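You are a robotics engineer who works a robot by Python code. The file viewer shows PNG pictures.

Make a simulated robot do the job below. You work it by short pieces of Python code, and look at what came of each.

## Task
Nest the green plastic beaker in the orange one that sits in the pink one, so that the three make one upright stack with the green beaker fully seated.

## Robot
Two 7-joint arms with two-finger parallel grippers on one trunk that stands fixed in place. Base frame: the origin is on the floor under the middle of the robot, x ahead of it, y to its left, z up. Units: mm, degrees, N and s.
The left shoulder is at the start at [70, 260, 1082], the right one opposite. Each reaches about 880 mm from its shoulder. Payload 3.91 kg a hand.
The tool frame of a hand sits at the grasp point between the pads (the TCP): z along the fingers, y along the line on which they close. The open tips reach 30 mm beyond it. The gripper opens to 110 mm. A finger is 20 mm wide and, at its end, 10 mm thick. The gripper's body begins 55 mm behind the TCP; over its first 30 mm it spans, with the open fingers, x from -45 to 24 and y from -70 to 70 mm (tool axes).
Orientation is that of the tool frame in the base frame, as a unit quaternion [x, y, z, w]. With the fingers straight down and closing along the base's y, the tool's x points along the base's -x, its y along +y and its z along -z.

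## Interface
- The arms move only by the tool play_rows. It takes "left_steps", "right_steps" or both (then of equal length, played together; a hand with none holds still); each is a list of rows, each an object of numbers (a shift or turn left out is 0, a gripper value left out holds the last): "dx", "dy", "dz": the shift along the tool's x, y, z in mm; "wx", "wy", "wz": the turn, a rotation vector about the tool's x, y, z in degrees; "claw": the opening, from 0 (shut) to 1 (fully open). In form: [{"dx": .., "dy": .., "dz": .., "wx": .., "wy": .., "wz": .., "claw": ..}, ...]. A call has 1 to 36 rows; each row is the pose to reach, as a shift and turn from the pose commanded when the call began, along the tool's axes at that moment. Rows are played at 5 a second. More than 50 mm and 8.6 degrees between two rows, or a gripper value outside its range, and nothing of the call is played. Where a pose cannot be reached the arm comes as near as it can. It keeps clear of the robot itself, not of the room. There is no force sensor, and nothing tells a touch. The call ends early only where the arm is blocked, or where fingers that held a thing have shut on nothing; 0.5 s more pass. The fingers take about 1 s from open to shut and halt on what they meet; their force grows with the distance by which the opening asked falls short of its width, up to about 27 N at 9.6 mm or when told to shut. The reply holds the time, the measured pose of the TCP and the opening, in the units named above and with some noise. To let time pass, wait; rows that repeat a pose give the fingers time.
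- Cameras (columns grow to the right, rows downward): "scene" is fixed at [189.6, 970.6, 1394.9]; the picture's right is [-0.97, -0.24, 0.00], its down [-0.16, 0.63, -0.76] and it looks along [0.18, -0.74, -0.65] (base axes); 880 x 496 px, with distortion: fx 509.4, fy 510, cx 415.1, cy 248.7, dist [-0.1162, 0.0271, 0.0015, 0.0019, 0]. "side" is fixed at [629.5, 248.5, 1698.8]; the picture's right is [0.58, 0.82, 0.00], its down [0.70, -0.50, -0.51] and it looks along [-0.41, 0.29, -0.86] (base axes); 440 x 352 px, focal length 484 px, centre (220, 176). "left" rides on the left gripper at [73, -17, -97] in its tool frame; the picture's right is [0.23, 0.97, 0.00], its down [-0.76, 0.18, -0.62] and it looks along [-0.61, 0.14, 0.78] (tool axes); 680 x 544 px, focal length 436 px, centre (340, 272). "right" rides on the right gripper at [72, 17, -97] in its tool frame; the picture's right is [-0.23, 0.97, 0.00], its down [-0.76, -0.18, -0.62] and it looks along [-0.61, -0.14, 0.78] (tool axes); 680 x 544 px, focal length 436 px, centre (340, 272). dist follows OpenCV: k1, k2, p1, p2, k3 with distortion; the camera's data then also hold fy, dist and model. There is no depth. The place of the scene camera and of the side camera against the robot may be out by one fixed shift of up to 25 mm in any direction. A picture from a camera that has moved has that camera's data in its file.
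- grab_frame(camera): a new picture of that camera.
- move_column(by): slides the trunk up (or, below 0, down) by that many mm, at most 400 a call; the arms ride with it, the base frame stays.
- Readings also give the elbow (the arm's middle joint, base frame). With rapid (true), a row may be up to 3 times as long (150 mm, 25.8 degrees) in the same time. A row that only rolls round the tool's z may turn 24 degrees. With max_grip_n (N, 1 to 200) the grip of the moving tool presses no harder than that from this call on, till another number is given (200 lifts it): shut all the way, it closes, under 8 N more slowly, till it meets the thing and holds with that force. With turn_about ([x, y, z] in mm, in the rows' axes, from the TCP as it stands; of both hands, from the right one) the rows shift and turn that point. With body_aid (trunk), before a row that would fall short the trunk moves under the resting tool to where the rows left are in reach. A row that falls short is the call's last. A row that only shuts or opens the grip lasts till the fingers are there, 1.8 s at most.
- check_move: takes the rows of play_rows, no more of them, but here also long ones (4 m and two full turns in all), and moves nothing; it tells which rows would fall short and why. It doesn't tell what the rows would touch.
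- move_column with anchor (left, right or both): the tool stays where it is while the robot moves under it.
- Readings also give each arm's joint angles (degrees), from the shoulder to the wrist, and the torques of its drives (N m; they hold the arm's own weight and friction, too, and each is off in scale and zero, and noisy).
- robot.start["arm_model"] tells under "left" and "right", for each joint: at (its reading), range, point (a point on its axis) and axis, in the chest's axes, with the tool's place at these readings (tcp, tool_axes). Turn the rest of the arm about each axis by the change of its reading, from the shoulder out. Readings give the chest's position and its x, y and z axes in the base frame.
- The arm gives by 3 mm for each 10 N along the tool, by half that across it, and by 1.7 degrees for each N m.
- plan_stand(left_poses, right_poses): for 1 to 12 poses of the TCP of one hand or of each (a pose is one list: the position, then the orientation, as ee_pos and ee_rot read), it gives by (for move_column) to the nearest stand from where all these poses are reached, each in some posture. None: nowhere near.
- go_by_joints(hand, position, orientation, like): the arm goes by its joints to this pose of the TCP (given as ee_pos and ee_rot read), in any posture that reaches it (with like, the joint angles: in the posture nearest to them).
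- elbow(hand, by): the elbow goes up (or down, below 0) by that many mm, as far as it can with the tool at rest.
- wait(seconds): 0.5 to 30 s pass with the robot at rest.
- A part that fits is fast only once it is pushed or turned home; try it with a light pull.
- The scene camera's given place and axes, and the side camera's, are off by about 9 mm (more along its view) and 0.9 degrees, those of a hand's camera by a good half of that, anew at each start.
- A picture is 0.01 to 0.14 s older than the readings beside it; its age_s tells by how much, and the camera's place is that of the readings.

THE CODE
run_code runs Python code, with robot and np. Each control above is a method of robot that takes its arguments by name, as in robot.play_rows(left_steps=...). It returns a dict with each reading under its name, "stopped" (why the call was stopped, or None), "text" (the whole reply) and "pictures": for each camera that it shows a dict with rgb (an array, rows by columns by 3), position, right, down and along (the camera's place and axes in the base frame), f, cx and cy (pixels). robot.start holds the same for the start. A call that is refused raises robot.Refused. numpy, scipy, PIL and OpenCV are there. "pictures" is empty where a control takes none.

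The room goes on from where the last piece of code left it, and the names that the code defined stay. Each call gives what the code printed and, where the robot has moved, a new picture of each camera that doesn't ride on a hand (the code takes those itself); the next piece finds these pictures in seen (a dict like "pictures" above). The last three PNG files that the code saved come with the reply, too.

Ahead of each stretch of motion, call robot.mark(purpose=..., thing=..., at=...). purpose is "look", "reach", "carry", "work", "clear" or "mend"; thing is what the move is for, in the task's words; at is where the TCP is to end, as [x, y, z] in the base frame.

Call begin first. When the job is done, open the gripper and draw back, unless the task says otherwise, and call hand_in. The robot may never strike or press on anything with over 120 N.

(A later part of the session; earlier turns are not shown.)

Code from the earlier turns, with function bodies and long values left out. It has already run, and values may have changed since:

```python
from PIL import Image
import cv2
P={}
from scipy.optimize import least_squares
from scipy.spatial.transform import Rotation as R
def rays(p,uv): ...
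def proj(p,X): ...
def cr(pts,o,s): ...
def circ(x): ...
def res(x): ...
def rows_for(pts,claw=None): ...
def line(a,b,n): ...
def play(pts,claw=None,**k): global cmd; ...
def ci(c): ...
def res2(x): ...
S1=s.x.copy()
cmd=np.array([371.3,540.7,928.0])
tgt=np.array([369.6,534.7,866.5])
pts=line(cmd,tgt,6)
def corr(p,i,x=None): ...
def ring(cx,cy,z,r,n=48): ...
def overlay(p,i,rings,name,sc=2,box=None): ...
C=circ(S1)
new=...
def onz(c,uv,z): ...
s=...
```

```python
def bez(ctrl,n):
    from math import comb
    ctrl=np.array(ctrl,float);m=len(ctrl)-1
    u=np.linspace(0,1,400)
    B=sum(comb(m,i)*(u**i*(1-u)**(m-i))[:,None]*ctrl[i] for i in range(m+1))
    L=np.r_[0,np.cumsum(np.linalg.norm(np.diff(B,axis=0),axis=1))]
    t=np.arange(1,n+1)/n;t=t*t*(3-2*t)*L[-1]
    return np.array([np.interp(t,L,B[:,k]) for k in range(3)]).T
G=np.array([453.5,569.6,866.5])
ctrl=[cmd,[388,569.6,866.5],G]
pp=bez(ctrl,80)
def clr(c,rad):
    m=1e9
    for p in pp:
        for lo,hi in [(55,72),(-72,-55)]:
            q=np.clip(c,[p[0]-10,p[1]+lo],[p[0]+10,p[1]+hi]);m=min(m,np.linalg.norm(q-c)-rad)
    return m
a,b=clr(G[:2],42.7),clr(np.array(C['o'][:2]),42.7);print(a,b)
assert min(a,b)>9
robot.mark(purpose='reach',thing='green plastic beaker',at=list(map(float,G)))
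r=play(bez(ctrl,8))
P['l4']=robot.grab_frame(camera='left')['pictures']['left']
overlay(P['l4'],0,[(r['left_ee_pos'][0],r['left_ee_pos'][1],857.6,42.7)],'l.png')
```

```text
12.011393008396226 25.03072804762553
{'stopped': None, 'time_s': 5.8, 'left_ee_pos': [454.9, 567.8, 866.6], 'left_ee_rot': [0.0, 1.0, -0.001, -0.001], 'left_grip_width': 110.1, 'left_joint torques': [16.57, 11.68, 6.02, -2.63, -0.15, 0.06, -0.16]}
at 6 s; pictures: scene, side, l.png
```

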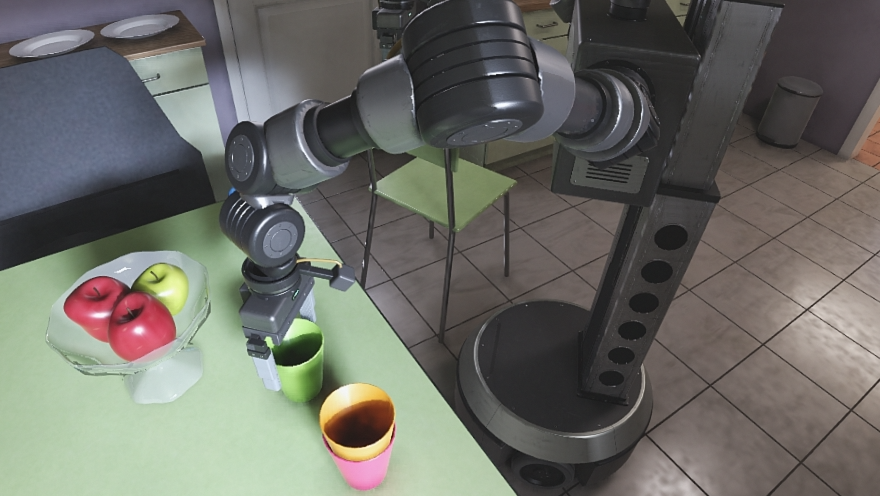

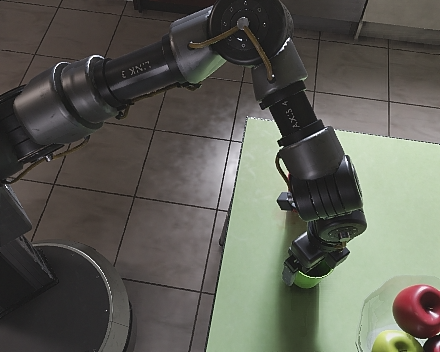

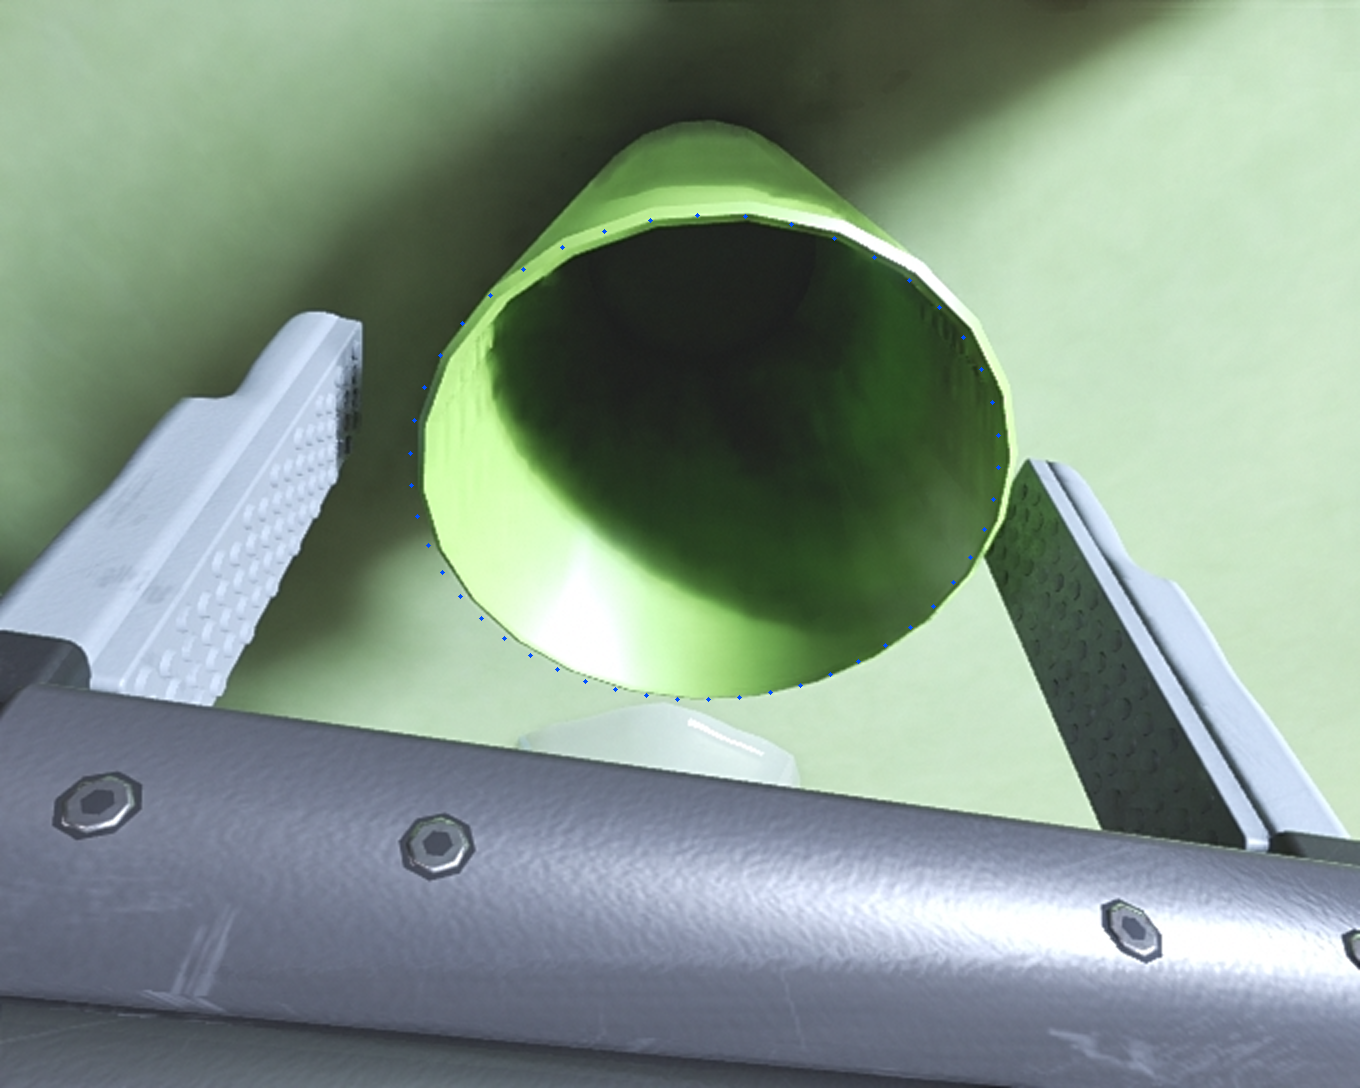

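```python
cmd=np.array([454.7,568.0,866.5])
G=np.array([453.7,569.5,866.5])
robot.mark(purpose='reach',thing='green plastic beaker',at=list(map(float,G)))
r=play([G],claw=0.0,max_grip_n=14)
print(r['text'])
P['l5']=robot.grab_frame(camera='left')['pictures']['left']
overlay(P['l5'],0,[(r['left_ee_pos'][0],r['left_ee_pos'][1],857.6,42.7)],'l.png')
```

```text
{'stopped': None, 'time_s': 7.1, 'left_ee_pos': [454.8, 569.4, 867.3], 'left_ee_rot': [0.0, 1.0, -0.001, -0.001], 'left_grip_width': 85.4, 'left_joint torques': [16.41, 11.23, 6.02, -2.93, -0.24, 0.26, -0.27]}
time_s: 7.1
left_ee_pos: [454.8, 569.4, 867.3]
left_ee_rot: [0.0, 1.0, -0.001, -0.001]
left_grip_width: 85.4
left_joint angles: [-38.2, 126.4, 9.7, 96.2, -52.8, 24.3, 120.1]
left_joint torques: [16.41, 11.23, 6.02, -2.93, -0.24, 0.26, -0.27]
left_elbow: [234.7, 558.7, 1241.9]
right_ee_pos: [457.0, 5.9, 1049.6]
right_ee_rot: [-0.001, 1.0, 0.0, 0.001]
right_grip_width: 110.0
right_joint angles: [135.7, -1.2, -109.8, 94.5, -64.9, 43.9, -172.5]
right_joint torques: [16.42, 6.4, 8.01, -5.5, 0.12, -0.01, 0.09]
right_elbow: [339.8, -220.0, 1346.7]
left joints allow a turn about the tool's z of: [300.0, -60.0]
trunk travel left (down, up): [-592.0, 348.0]
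chest position: [-0.0, -0.5, 1081.6]
chest axes: [[1.0, 0.0, -0.0002], [0.0, 1.0, -0.0002], [0.0002, 0.0002, 1.0]]
at 7 s; pictures: scene, side, l.png
```

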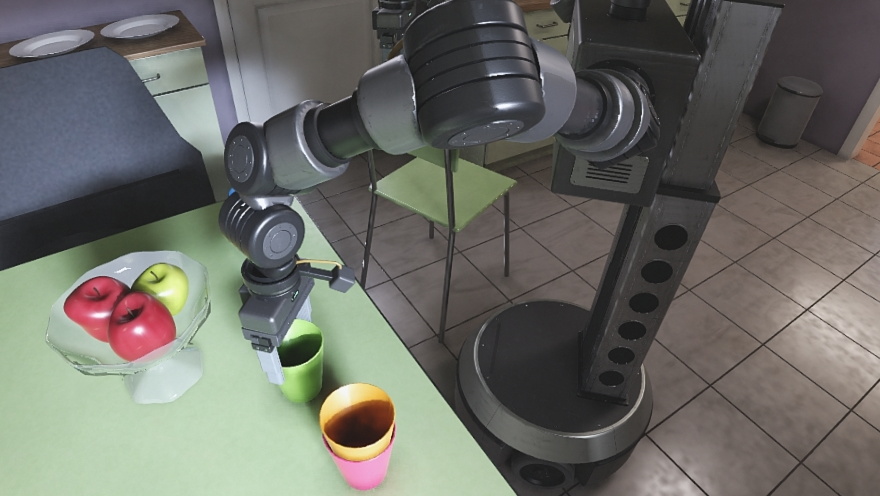

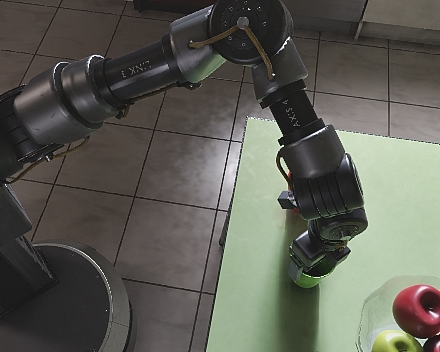

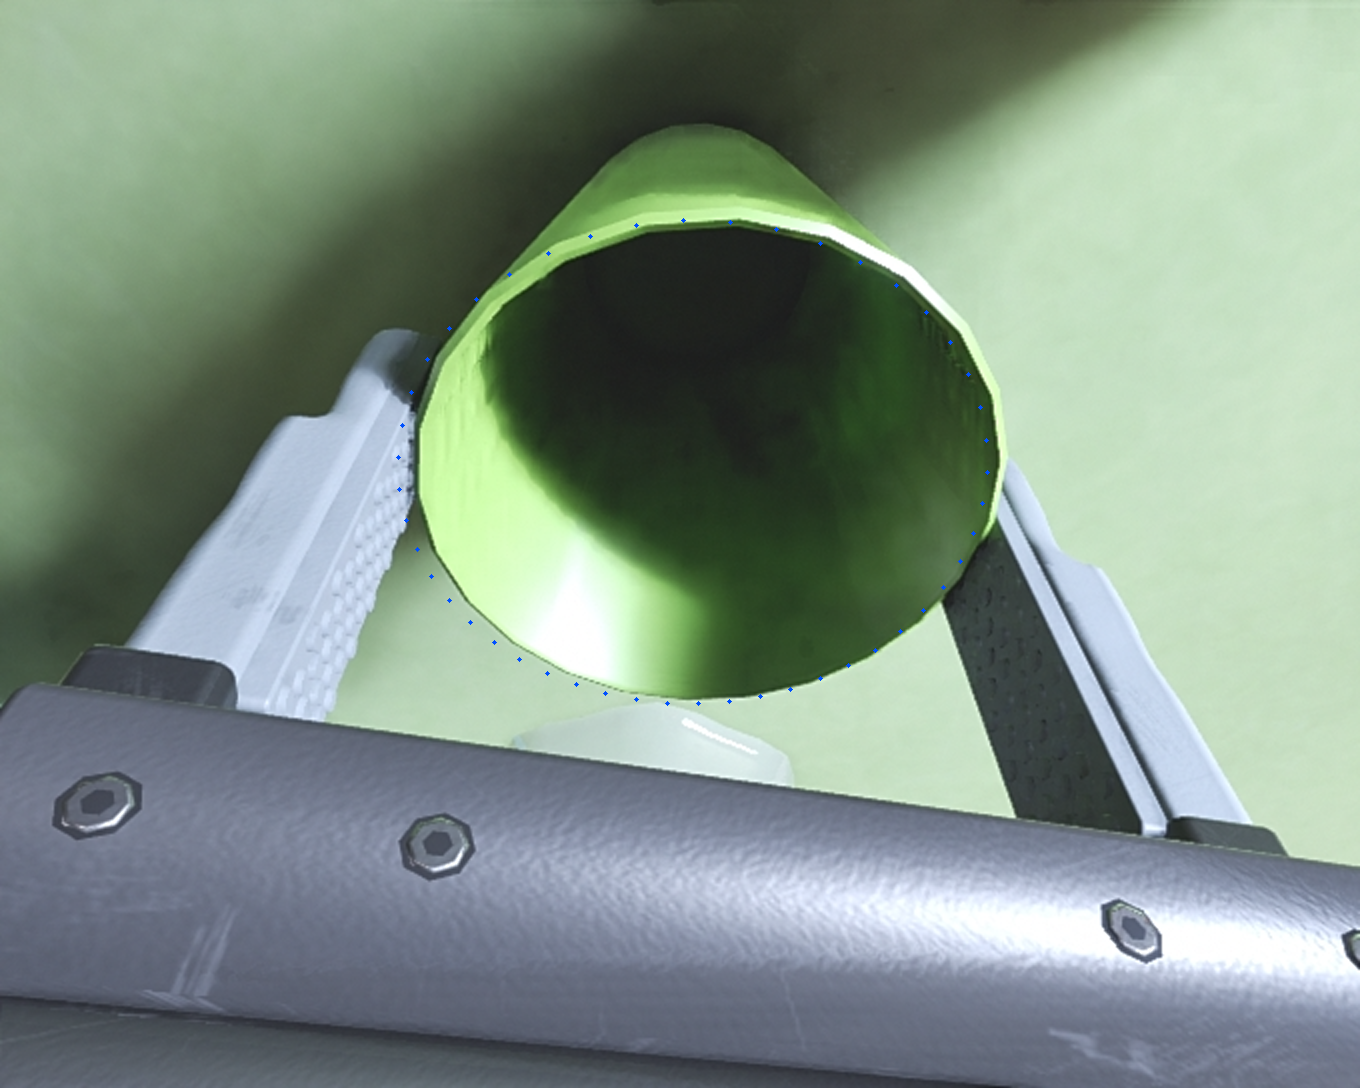

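```python
cmd=np.array([454.3,569.4,866.9])
A=np.array([323.5,668.2,1018.])
ctrl=[cmd,[cmd[0],cmd[1],1010],[420,595,1060],A]
pp=bez(ctrl,200)
# clearance of held beaker to the stack
def cone(cx,cy,z0,H=100): return np.vstack([ring(cx,cy,z0+h,29+13.7*h/100) for h in np.linspace(0,H,11)])
from scipy.spatial import cKDTree
T=cKDTree(np.vstack([cone(322.6,668.7,757.8),cone(322.6,668.7,787.8)]))
m=min(T.query(cone(p[0],p[1],p[2]-109))[0].min() for p in pp);print(m,pp[:,2].max())
assert m>15
pts=bez(ctrl,15)
print(robot.check_move(left_steps=rows_for(pts))['text'])
robot.mark(purpose='carry',thing='green plastic beaker',at=[323.5,668.2,927.0])
r=play(pts)
for k,c in [('l6','left'),('sc6','scene'),('si6','side')]: P[k]=robot.grab_frame(camera=c)['pictures'][c]
t=np.array(r['left_ee_pos'])
held=[(t[0]-1,t[1]+1,t[2]-9.3,42.7),(t[0]-1,t[1]+1,t[2]-109,29)]
overlay(P['l6'],0,held+[C['o']],'l.png')
overlay(P['sc6'],1,held+[C['o']],'s.png',4,(240,250,440,496))
overlay(P['si6'],2,held+[C['o']],'d.png',6,(250,100,400,240))
```

```text
24.15112157804231 1032.366177788595
every row is in reach
{'stopped': None, 'time_s': 10.4, 'left_ee_pos': [324.0, 670.1, 1017.4], 'left_ee_rot': [0.0, 1.0, -0.002, 0.001], 'left_grip_width': 83.3, 'left_joint torques': [7.56, 17.0, 6.86, -4.26, -0.19, 0.21, -0.17]}
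at 10 s; pictures: scene, side, l.png, s.png, d.png
```

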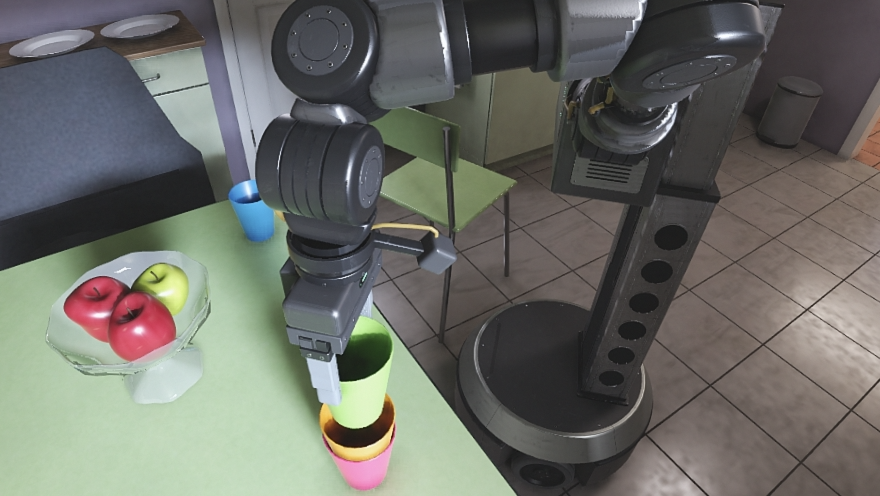

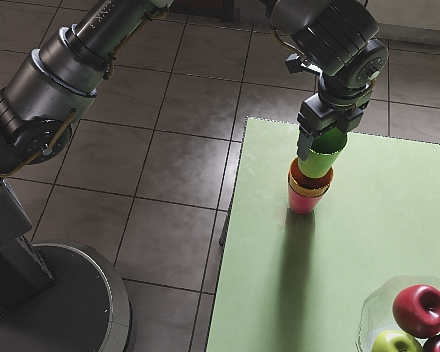

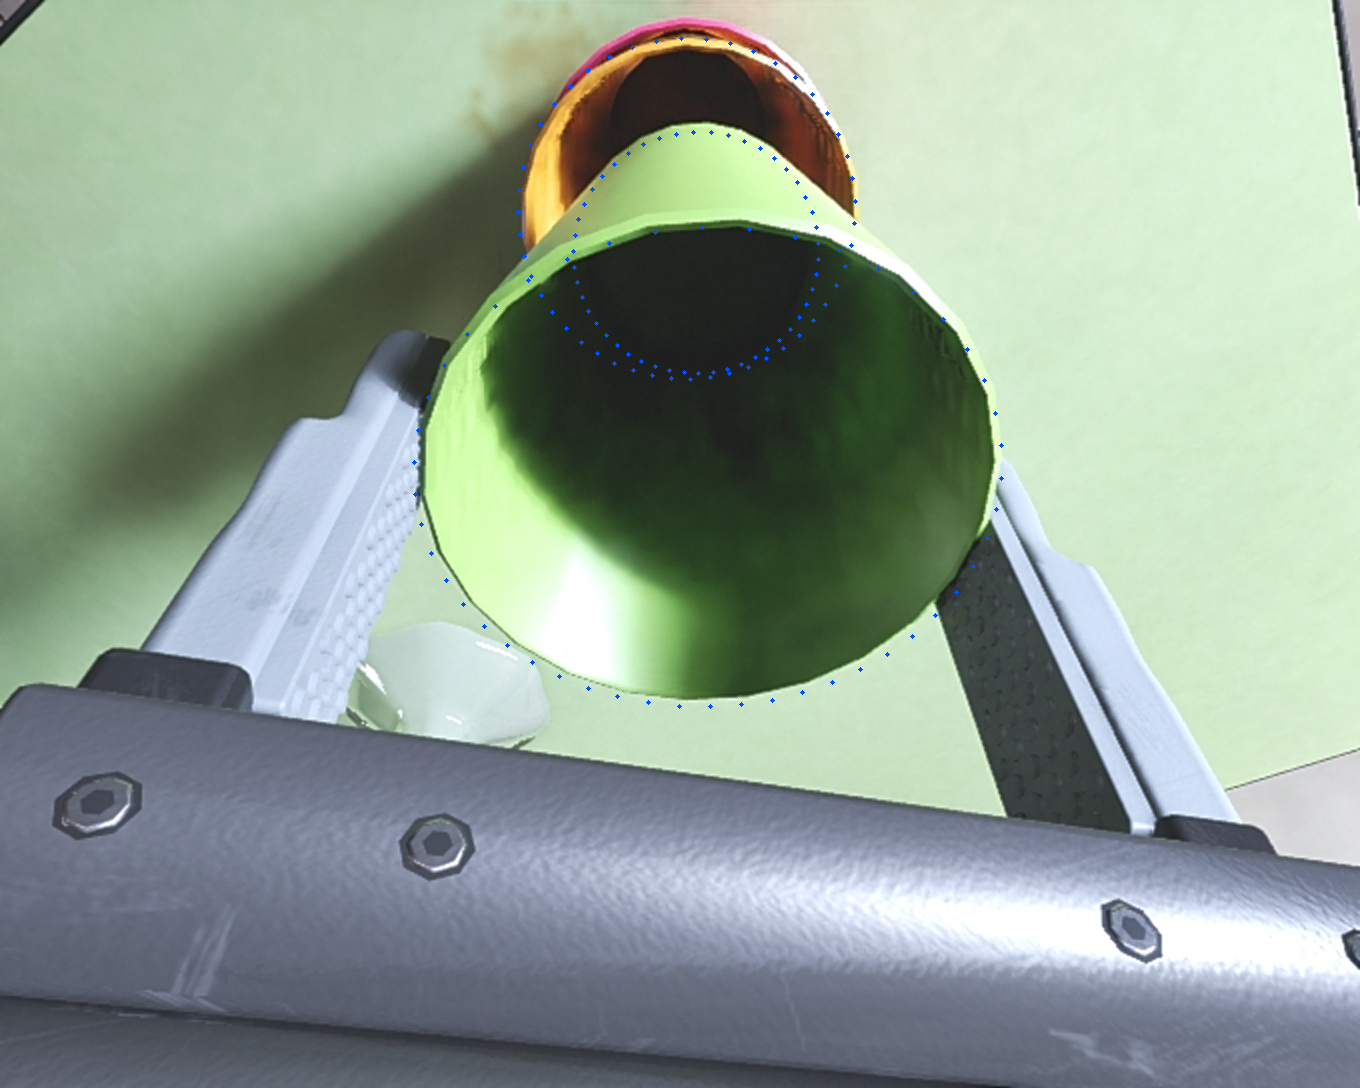

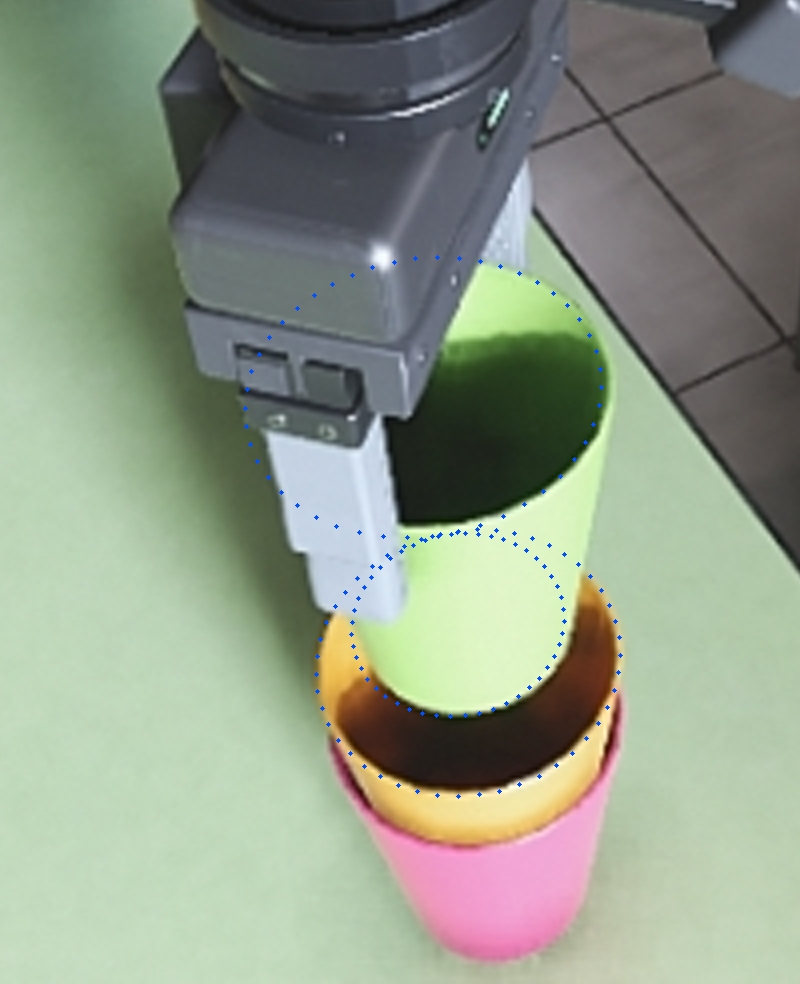

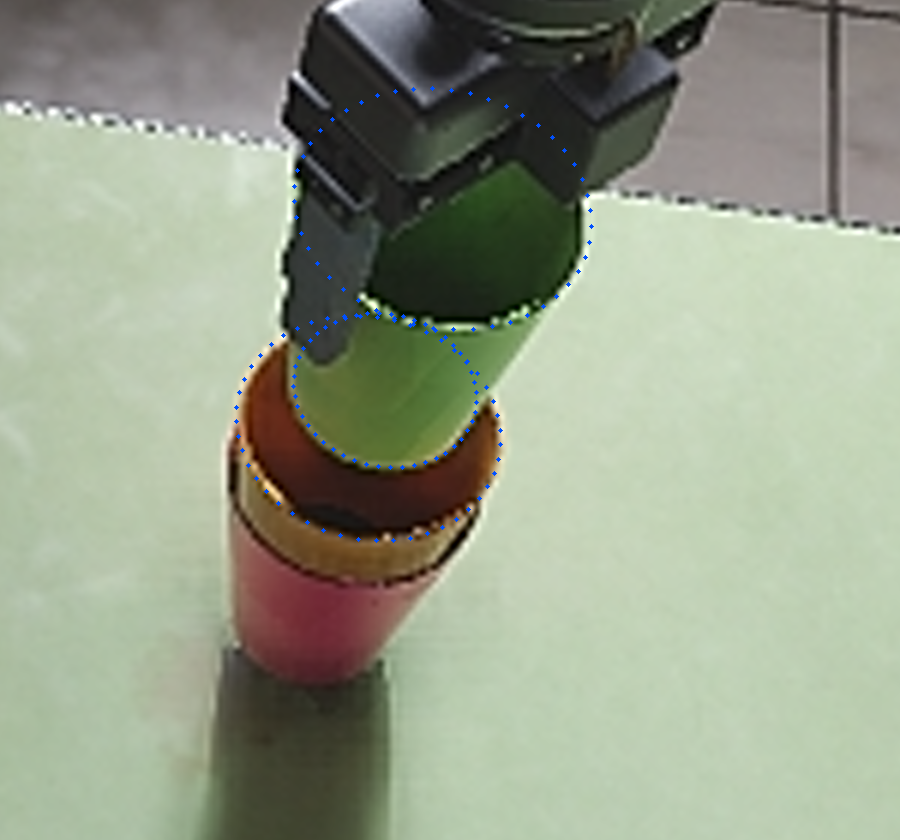

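```python
cmd=np.array([324.0,670.0,1017.6])
B=np.array([324.5,668.7,927.0])
robot.mark(purpose='carry',thing='green plastic beaker',at=list(map(float,B)))
fr=np.array([.05,.18,.36,.54,.69,.80,.88,.935,.97,.99,1.0])
pts=cmd+fr[:,None]*(B-cmd)
pts[:,:2]=cmd[:2]+np.minimum(1,fr*2)[:,None]*(B-cmd)[:2]
r=play(pts)
for k,c in [('l7','left'),('sc7','scene'),('si7','side')]: P[k]=robot.grab_frame(camera=c)['pictures'][c]
seat=(322.6,668.8,917.8,42.7)
overlay(P['l7'],0,[seat,C['o'],C['p']],'l.png')
overlay(P['sc7'],1,[seat,C['o'],C['p'],C['pb']],'s.png',6,(280,330,440,496))
overlay(P['si7'],2,[seat,C['o'],C['p'],C['pb']],'d.png',8,(260,110,380,230))
```

```text
{'stopped': None, 'time_s': 12.8, 'left_ee_pos': [325.4, 667.7, 929.1], 'left_ee_rot': [0.0, 1.0, -0.001, 0.001], 'left_grip_width': 83.3, 'left_joint torques': [6.41, 16.81, 6.69, -2.52, -0.13, 0.32, -0.15]}
at 13 s; pictures: scene, side, l.png, s.png, d.png
```

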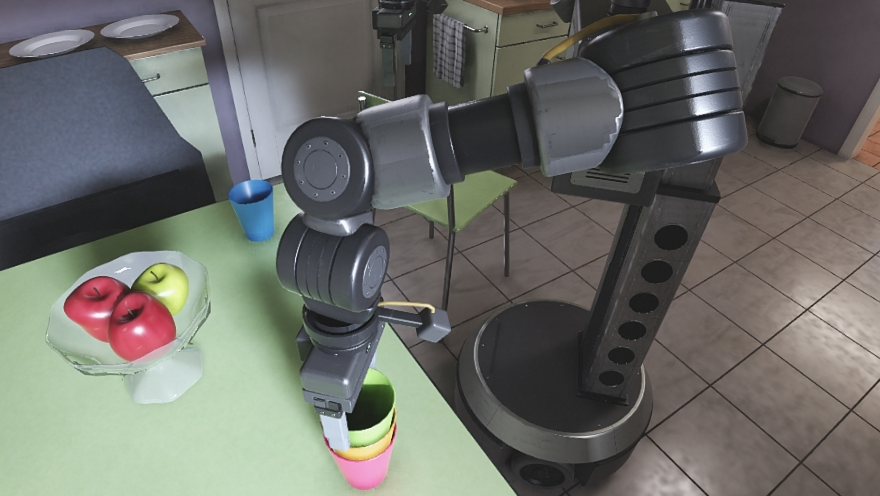

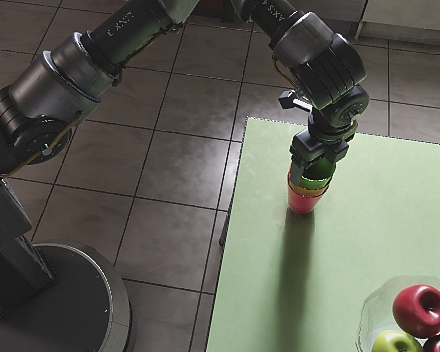

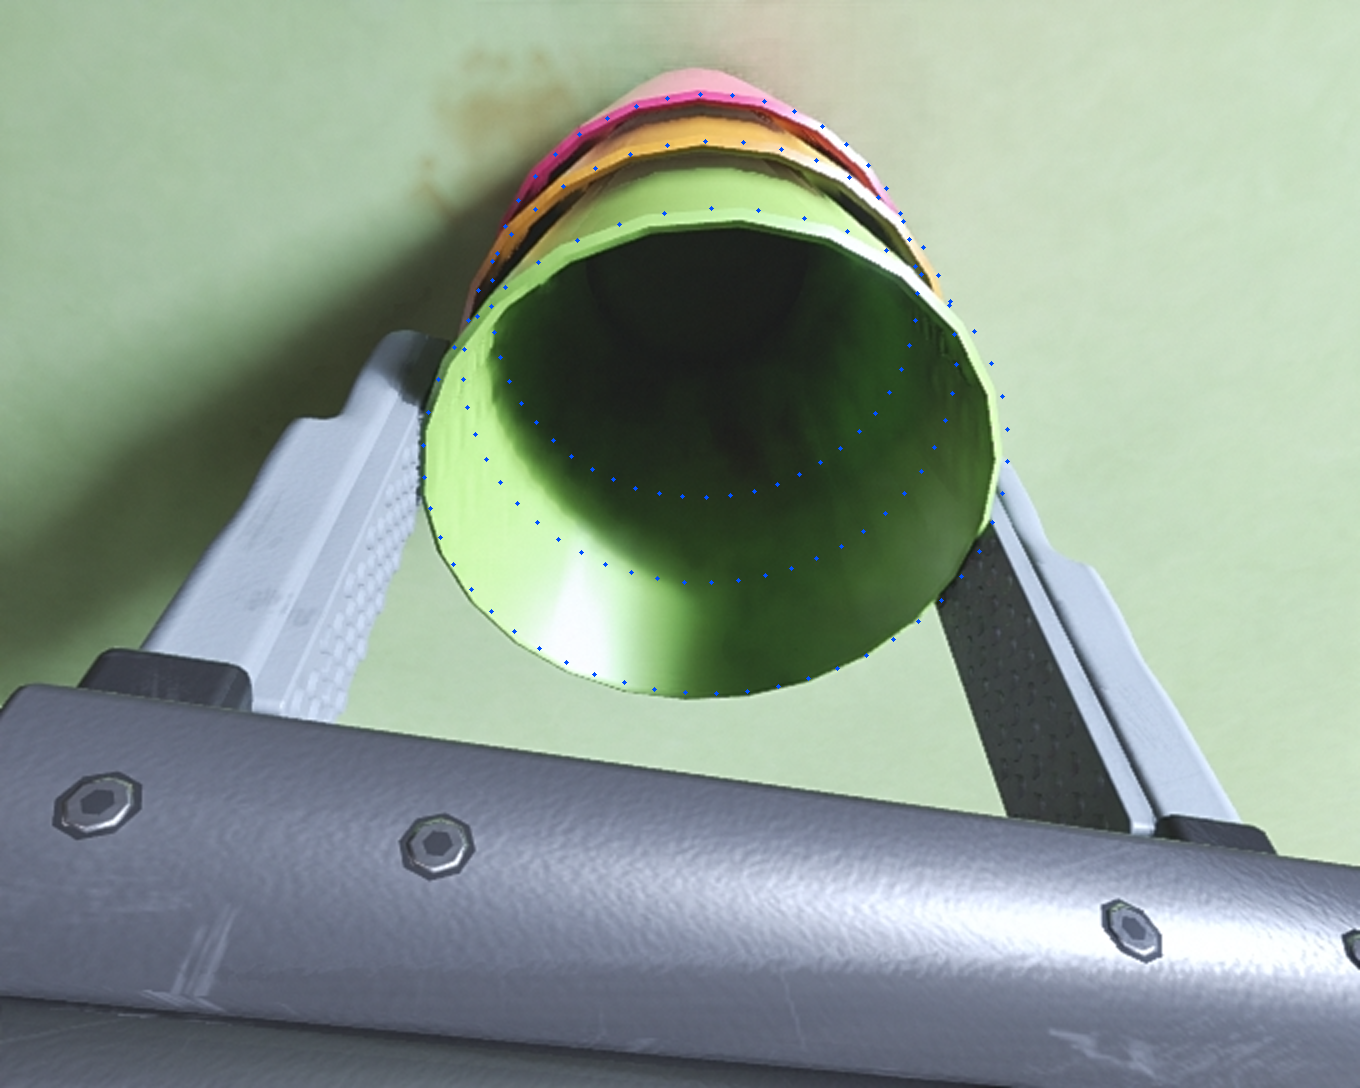

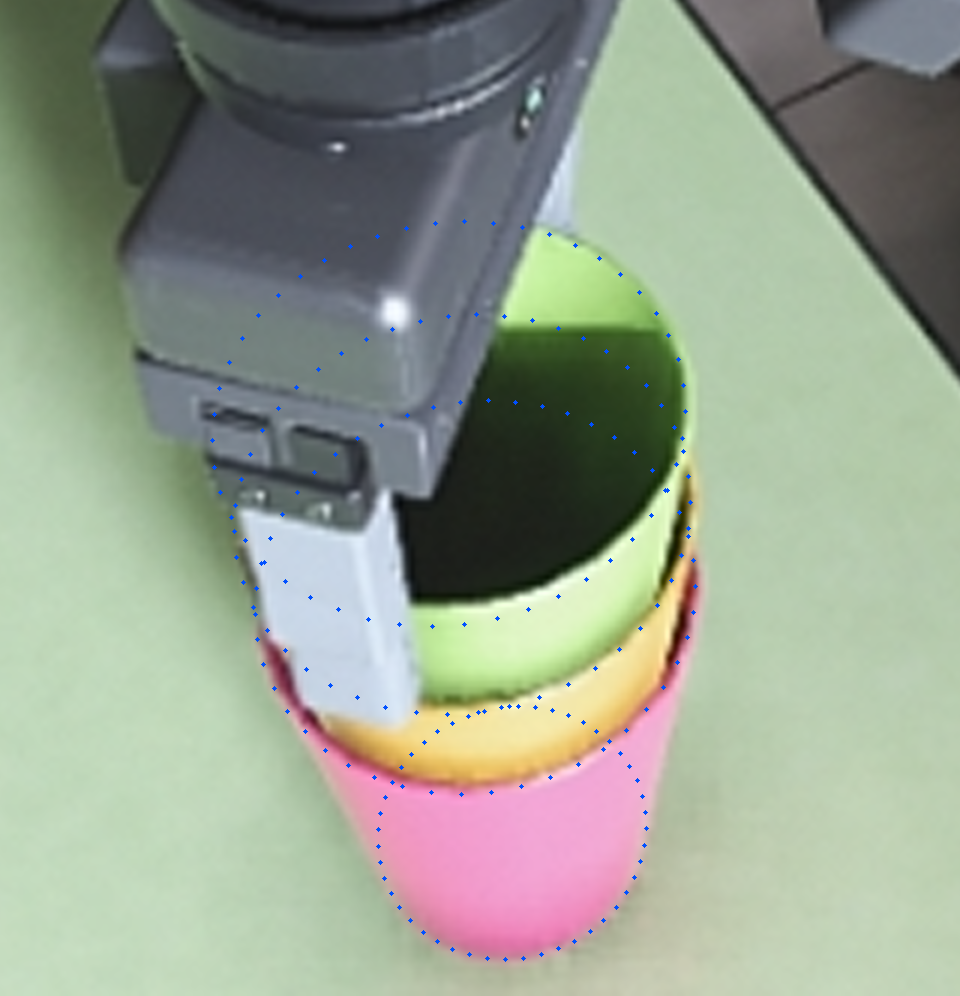

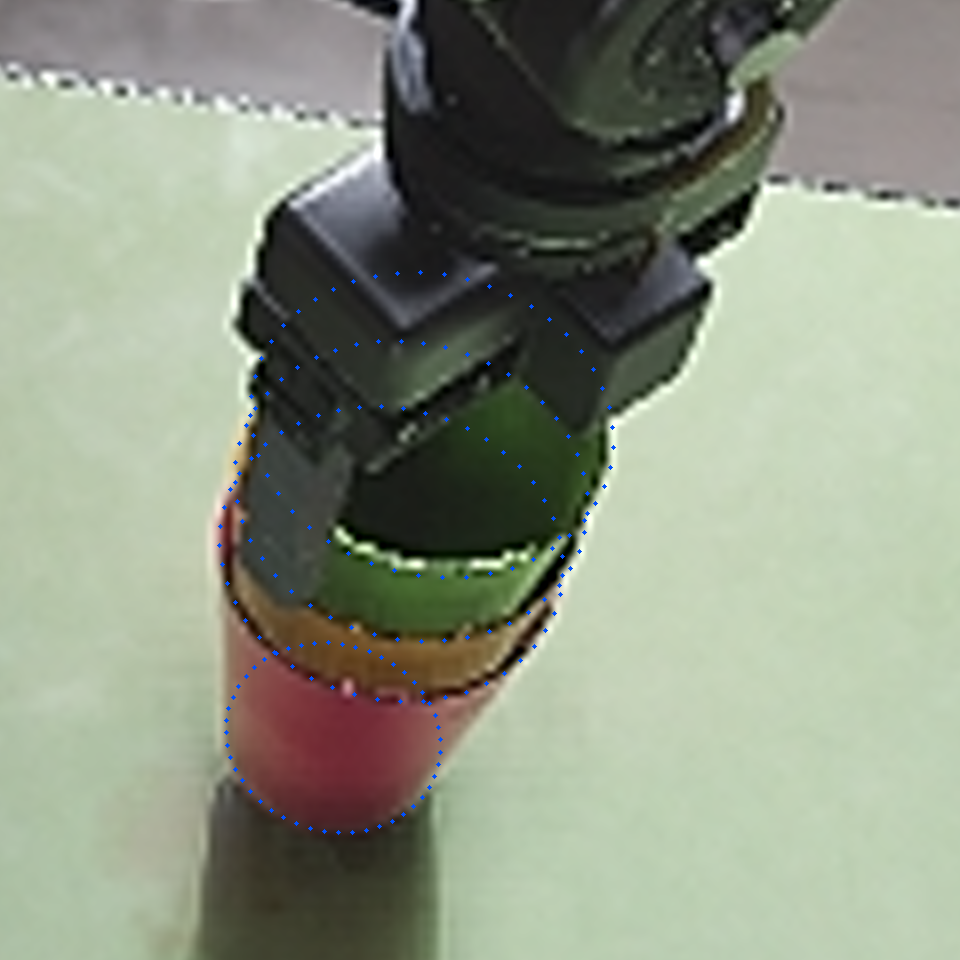

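```python
cmd=np.array([325.2,667.9,928.8])
B=np.array([325.0,668.5,924.8])
robot.mark(purpose='work',thing='green plastic beaker',at=list(map(float,B)))
r=play(line(cmd,B,3))
for k,c in [('l8','left'),('sc8','scene'),('si8','side')]: P[k]=robot.grab_frame(camera=c)['pictures'][c]
overlay(P['l8'],0,[seat,C['o'],C['p']],'l.png')
overlay(P['sc8'],1,[seat,C['o'],C['p'],C['pb']],'s.png',6,(280,330,440,496))
```

```text
{'stopped': None, 'time_s': 13.6, 'left_ee_pos': [324.5, 665.3, 927.4], 'left_ee_rot': [0.0, 1.0, 0.0, -0.001], 'left_grip_width': 83.3, 'left_joint torques': [7.01, 15.36, 5.09, -1.22, -0.13, 0.3, -0.14]}
at 14 s; pictures: scene, side, l.png, s.png
```

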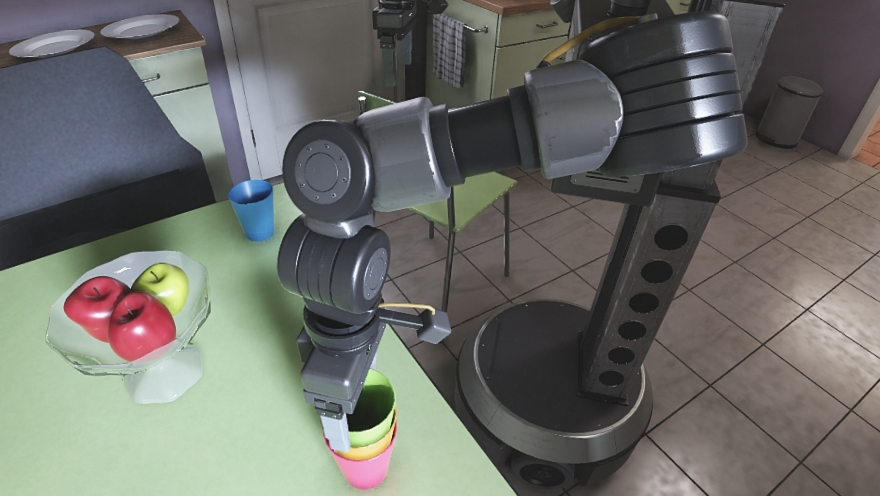

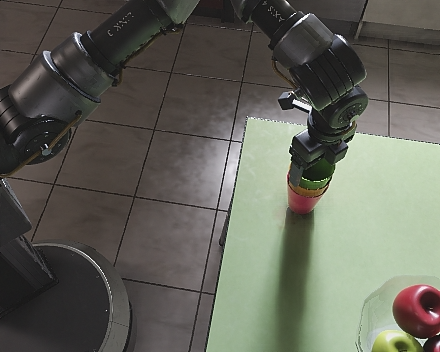

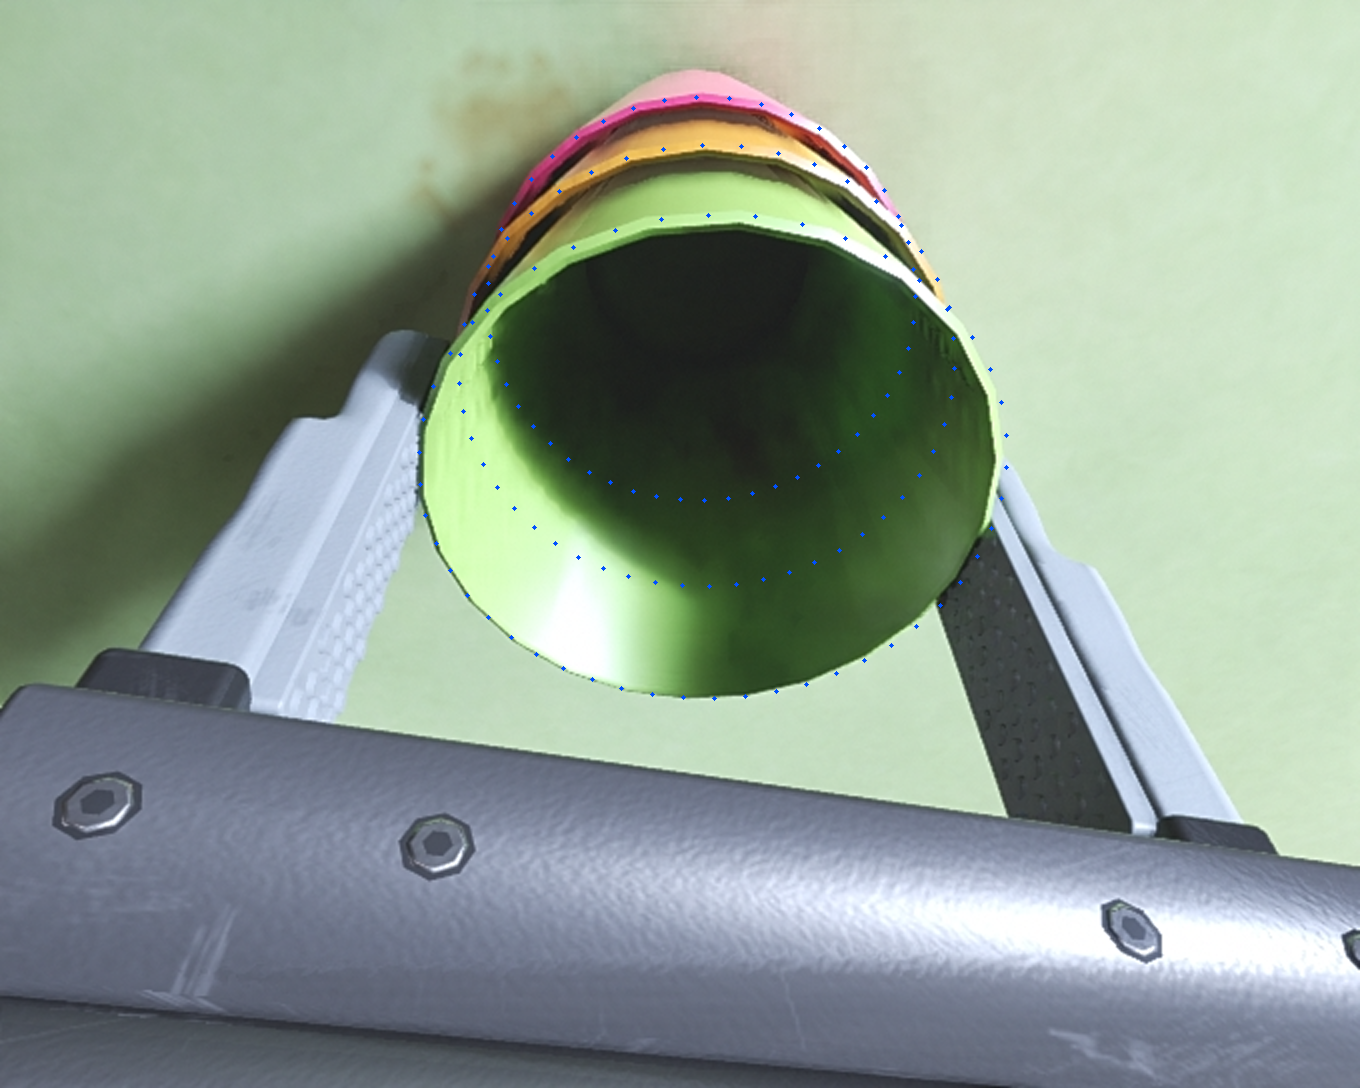

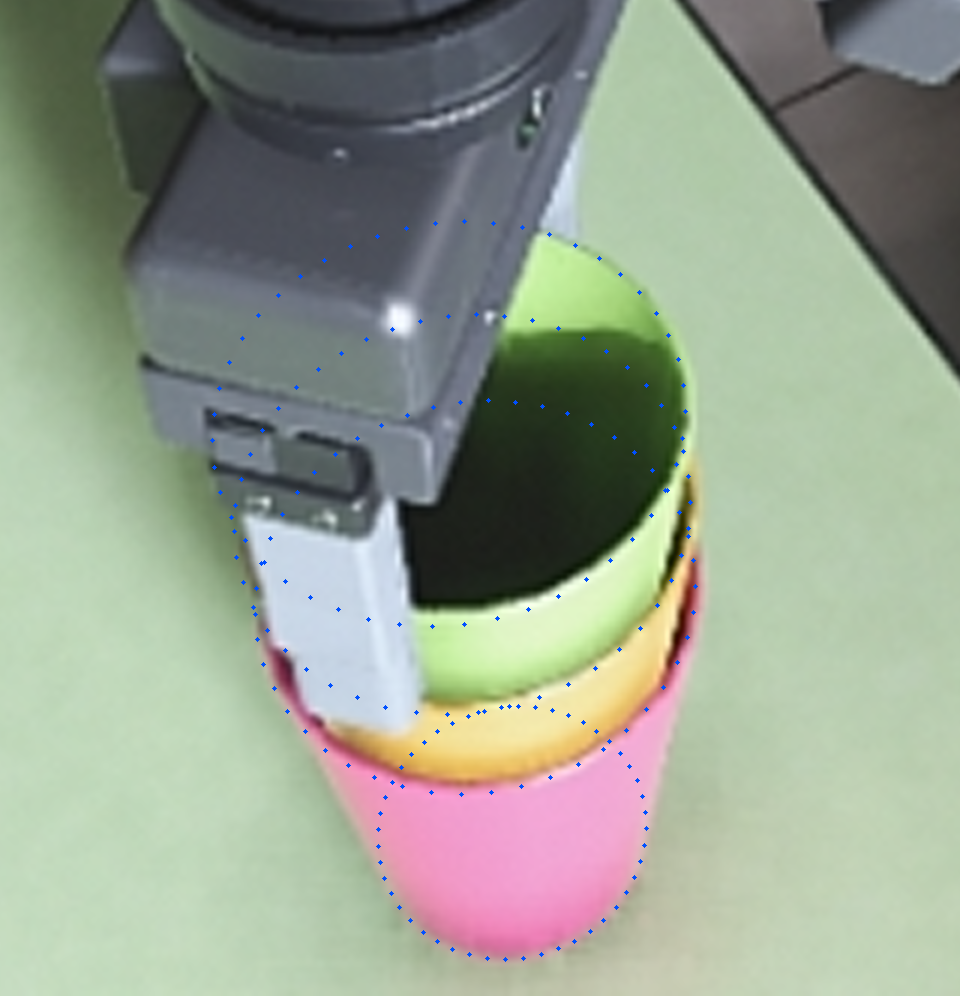

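```python
U=np.array([cmd[0],cmd[1],1050.])
robot.mark(purpose='clear',thing='green plastic beaker',at=list(map(float,U)))
pts=np.vstack([[cmd],line(cmd,U,8)])
r=play(pts,claw=1.0)
for k,c in [('l9','left'),('sc9','scene'),('si9','side')]: P[k]=robot.grab_frame(camera=c)['pictures'][c]
overlay(P['l9'],0,[seat],'l.png')
overlay(P['sc9'],1,[seat,C['o'],C['p'],C['pb']],'s.png',6,(280,330,440,496))
overlay(P['si9'],2,[seat,C['o'],C['p'],C['pb']],'d.png',8,(260,110,380,230))
```

```text
{'stopped': None, 'time_s': 16.3, 'left_ee_pos': [323.6, 667.6, 1048.7], 'left_ee_rot': [0.0, 1.0, 0.0, -0.001], 'left_grip_width': 109.7, 'left_joint torques': [7.78, 16.89, 5.86, -4.44, -0.13, 0.25, -0.21]}
at 16 s; pictures: scene, side, l.png, s.png, d.png
```

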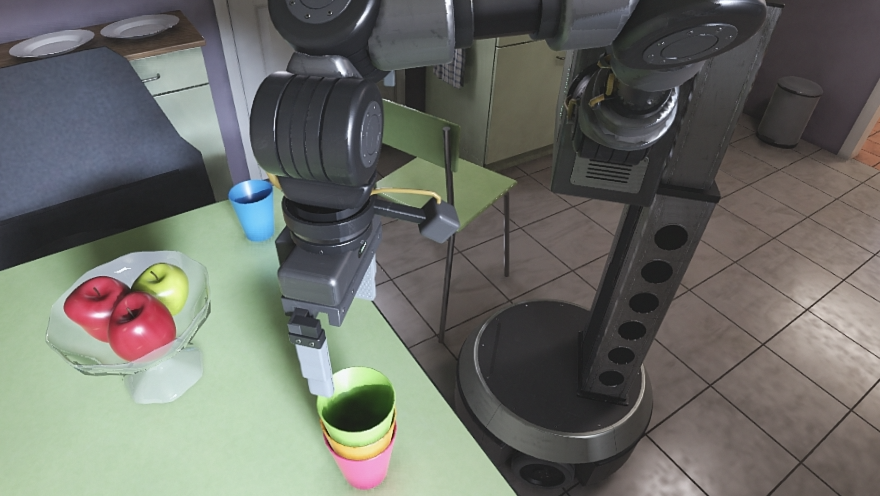

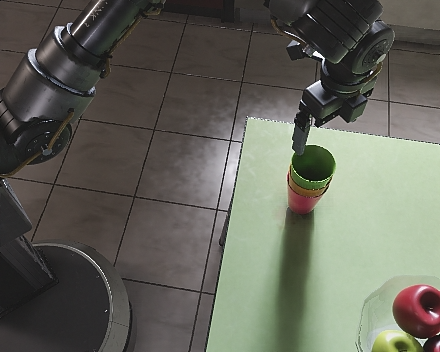

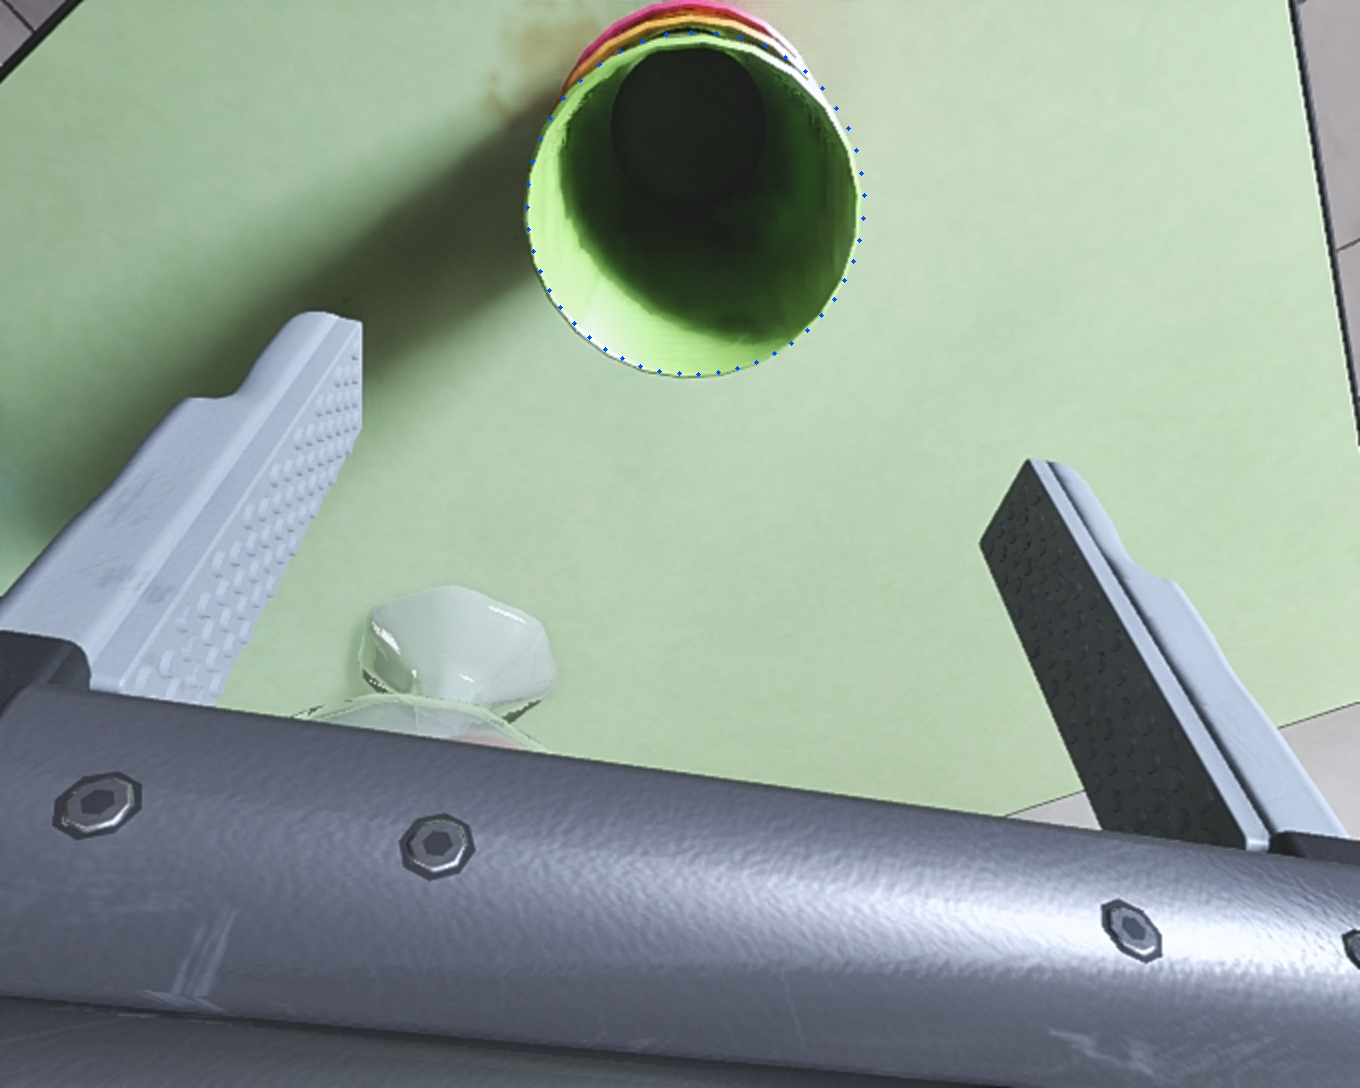

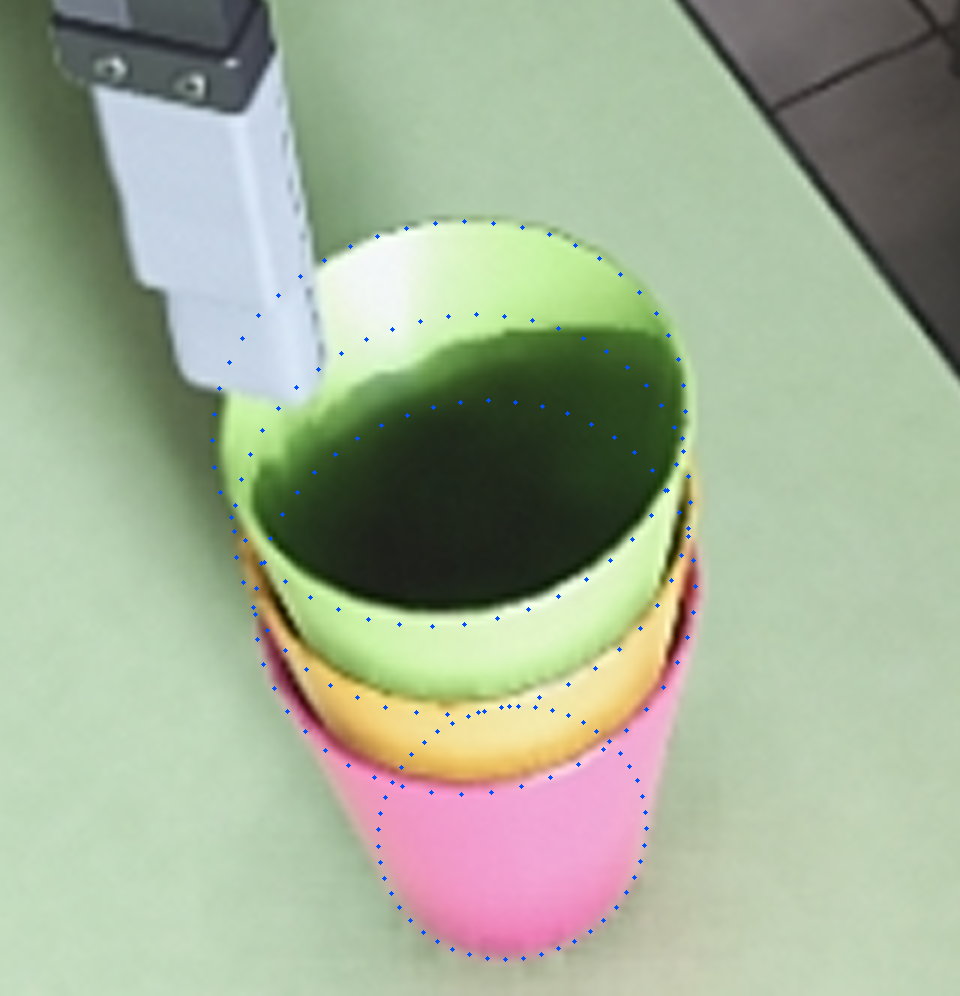

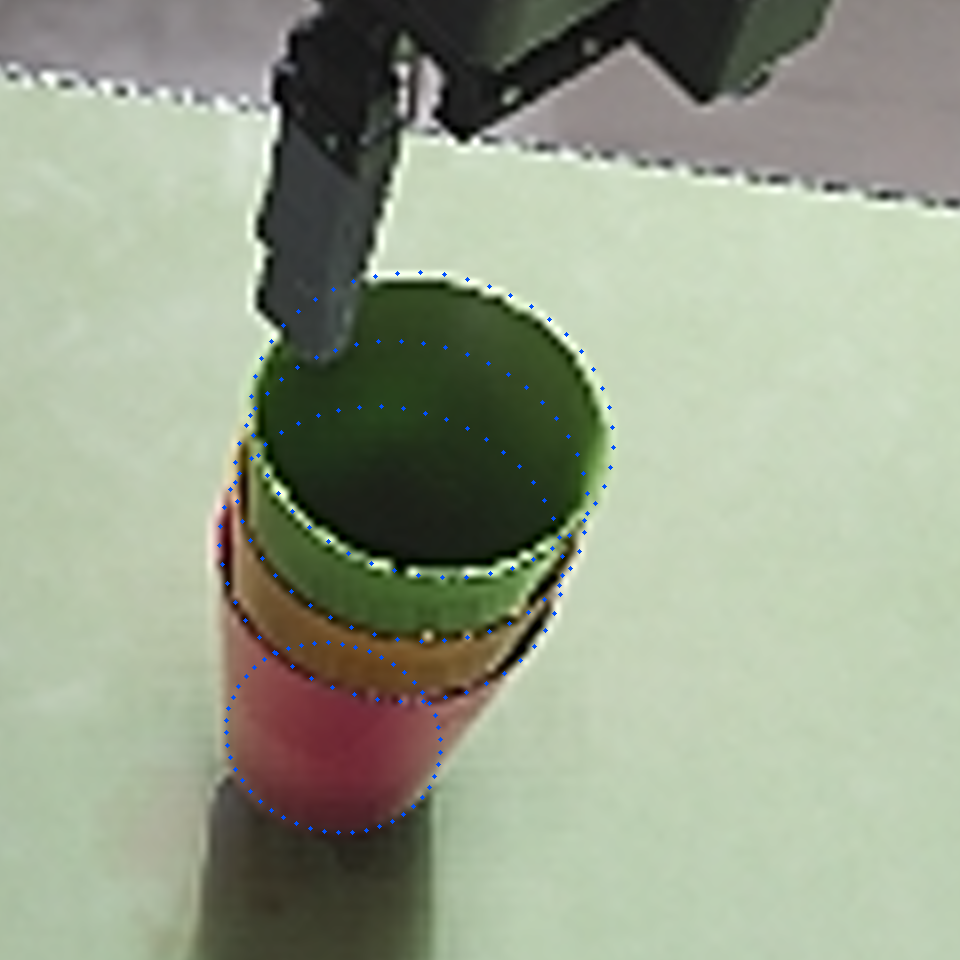

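Request:
hand_in()

```text
Handed in.
```

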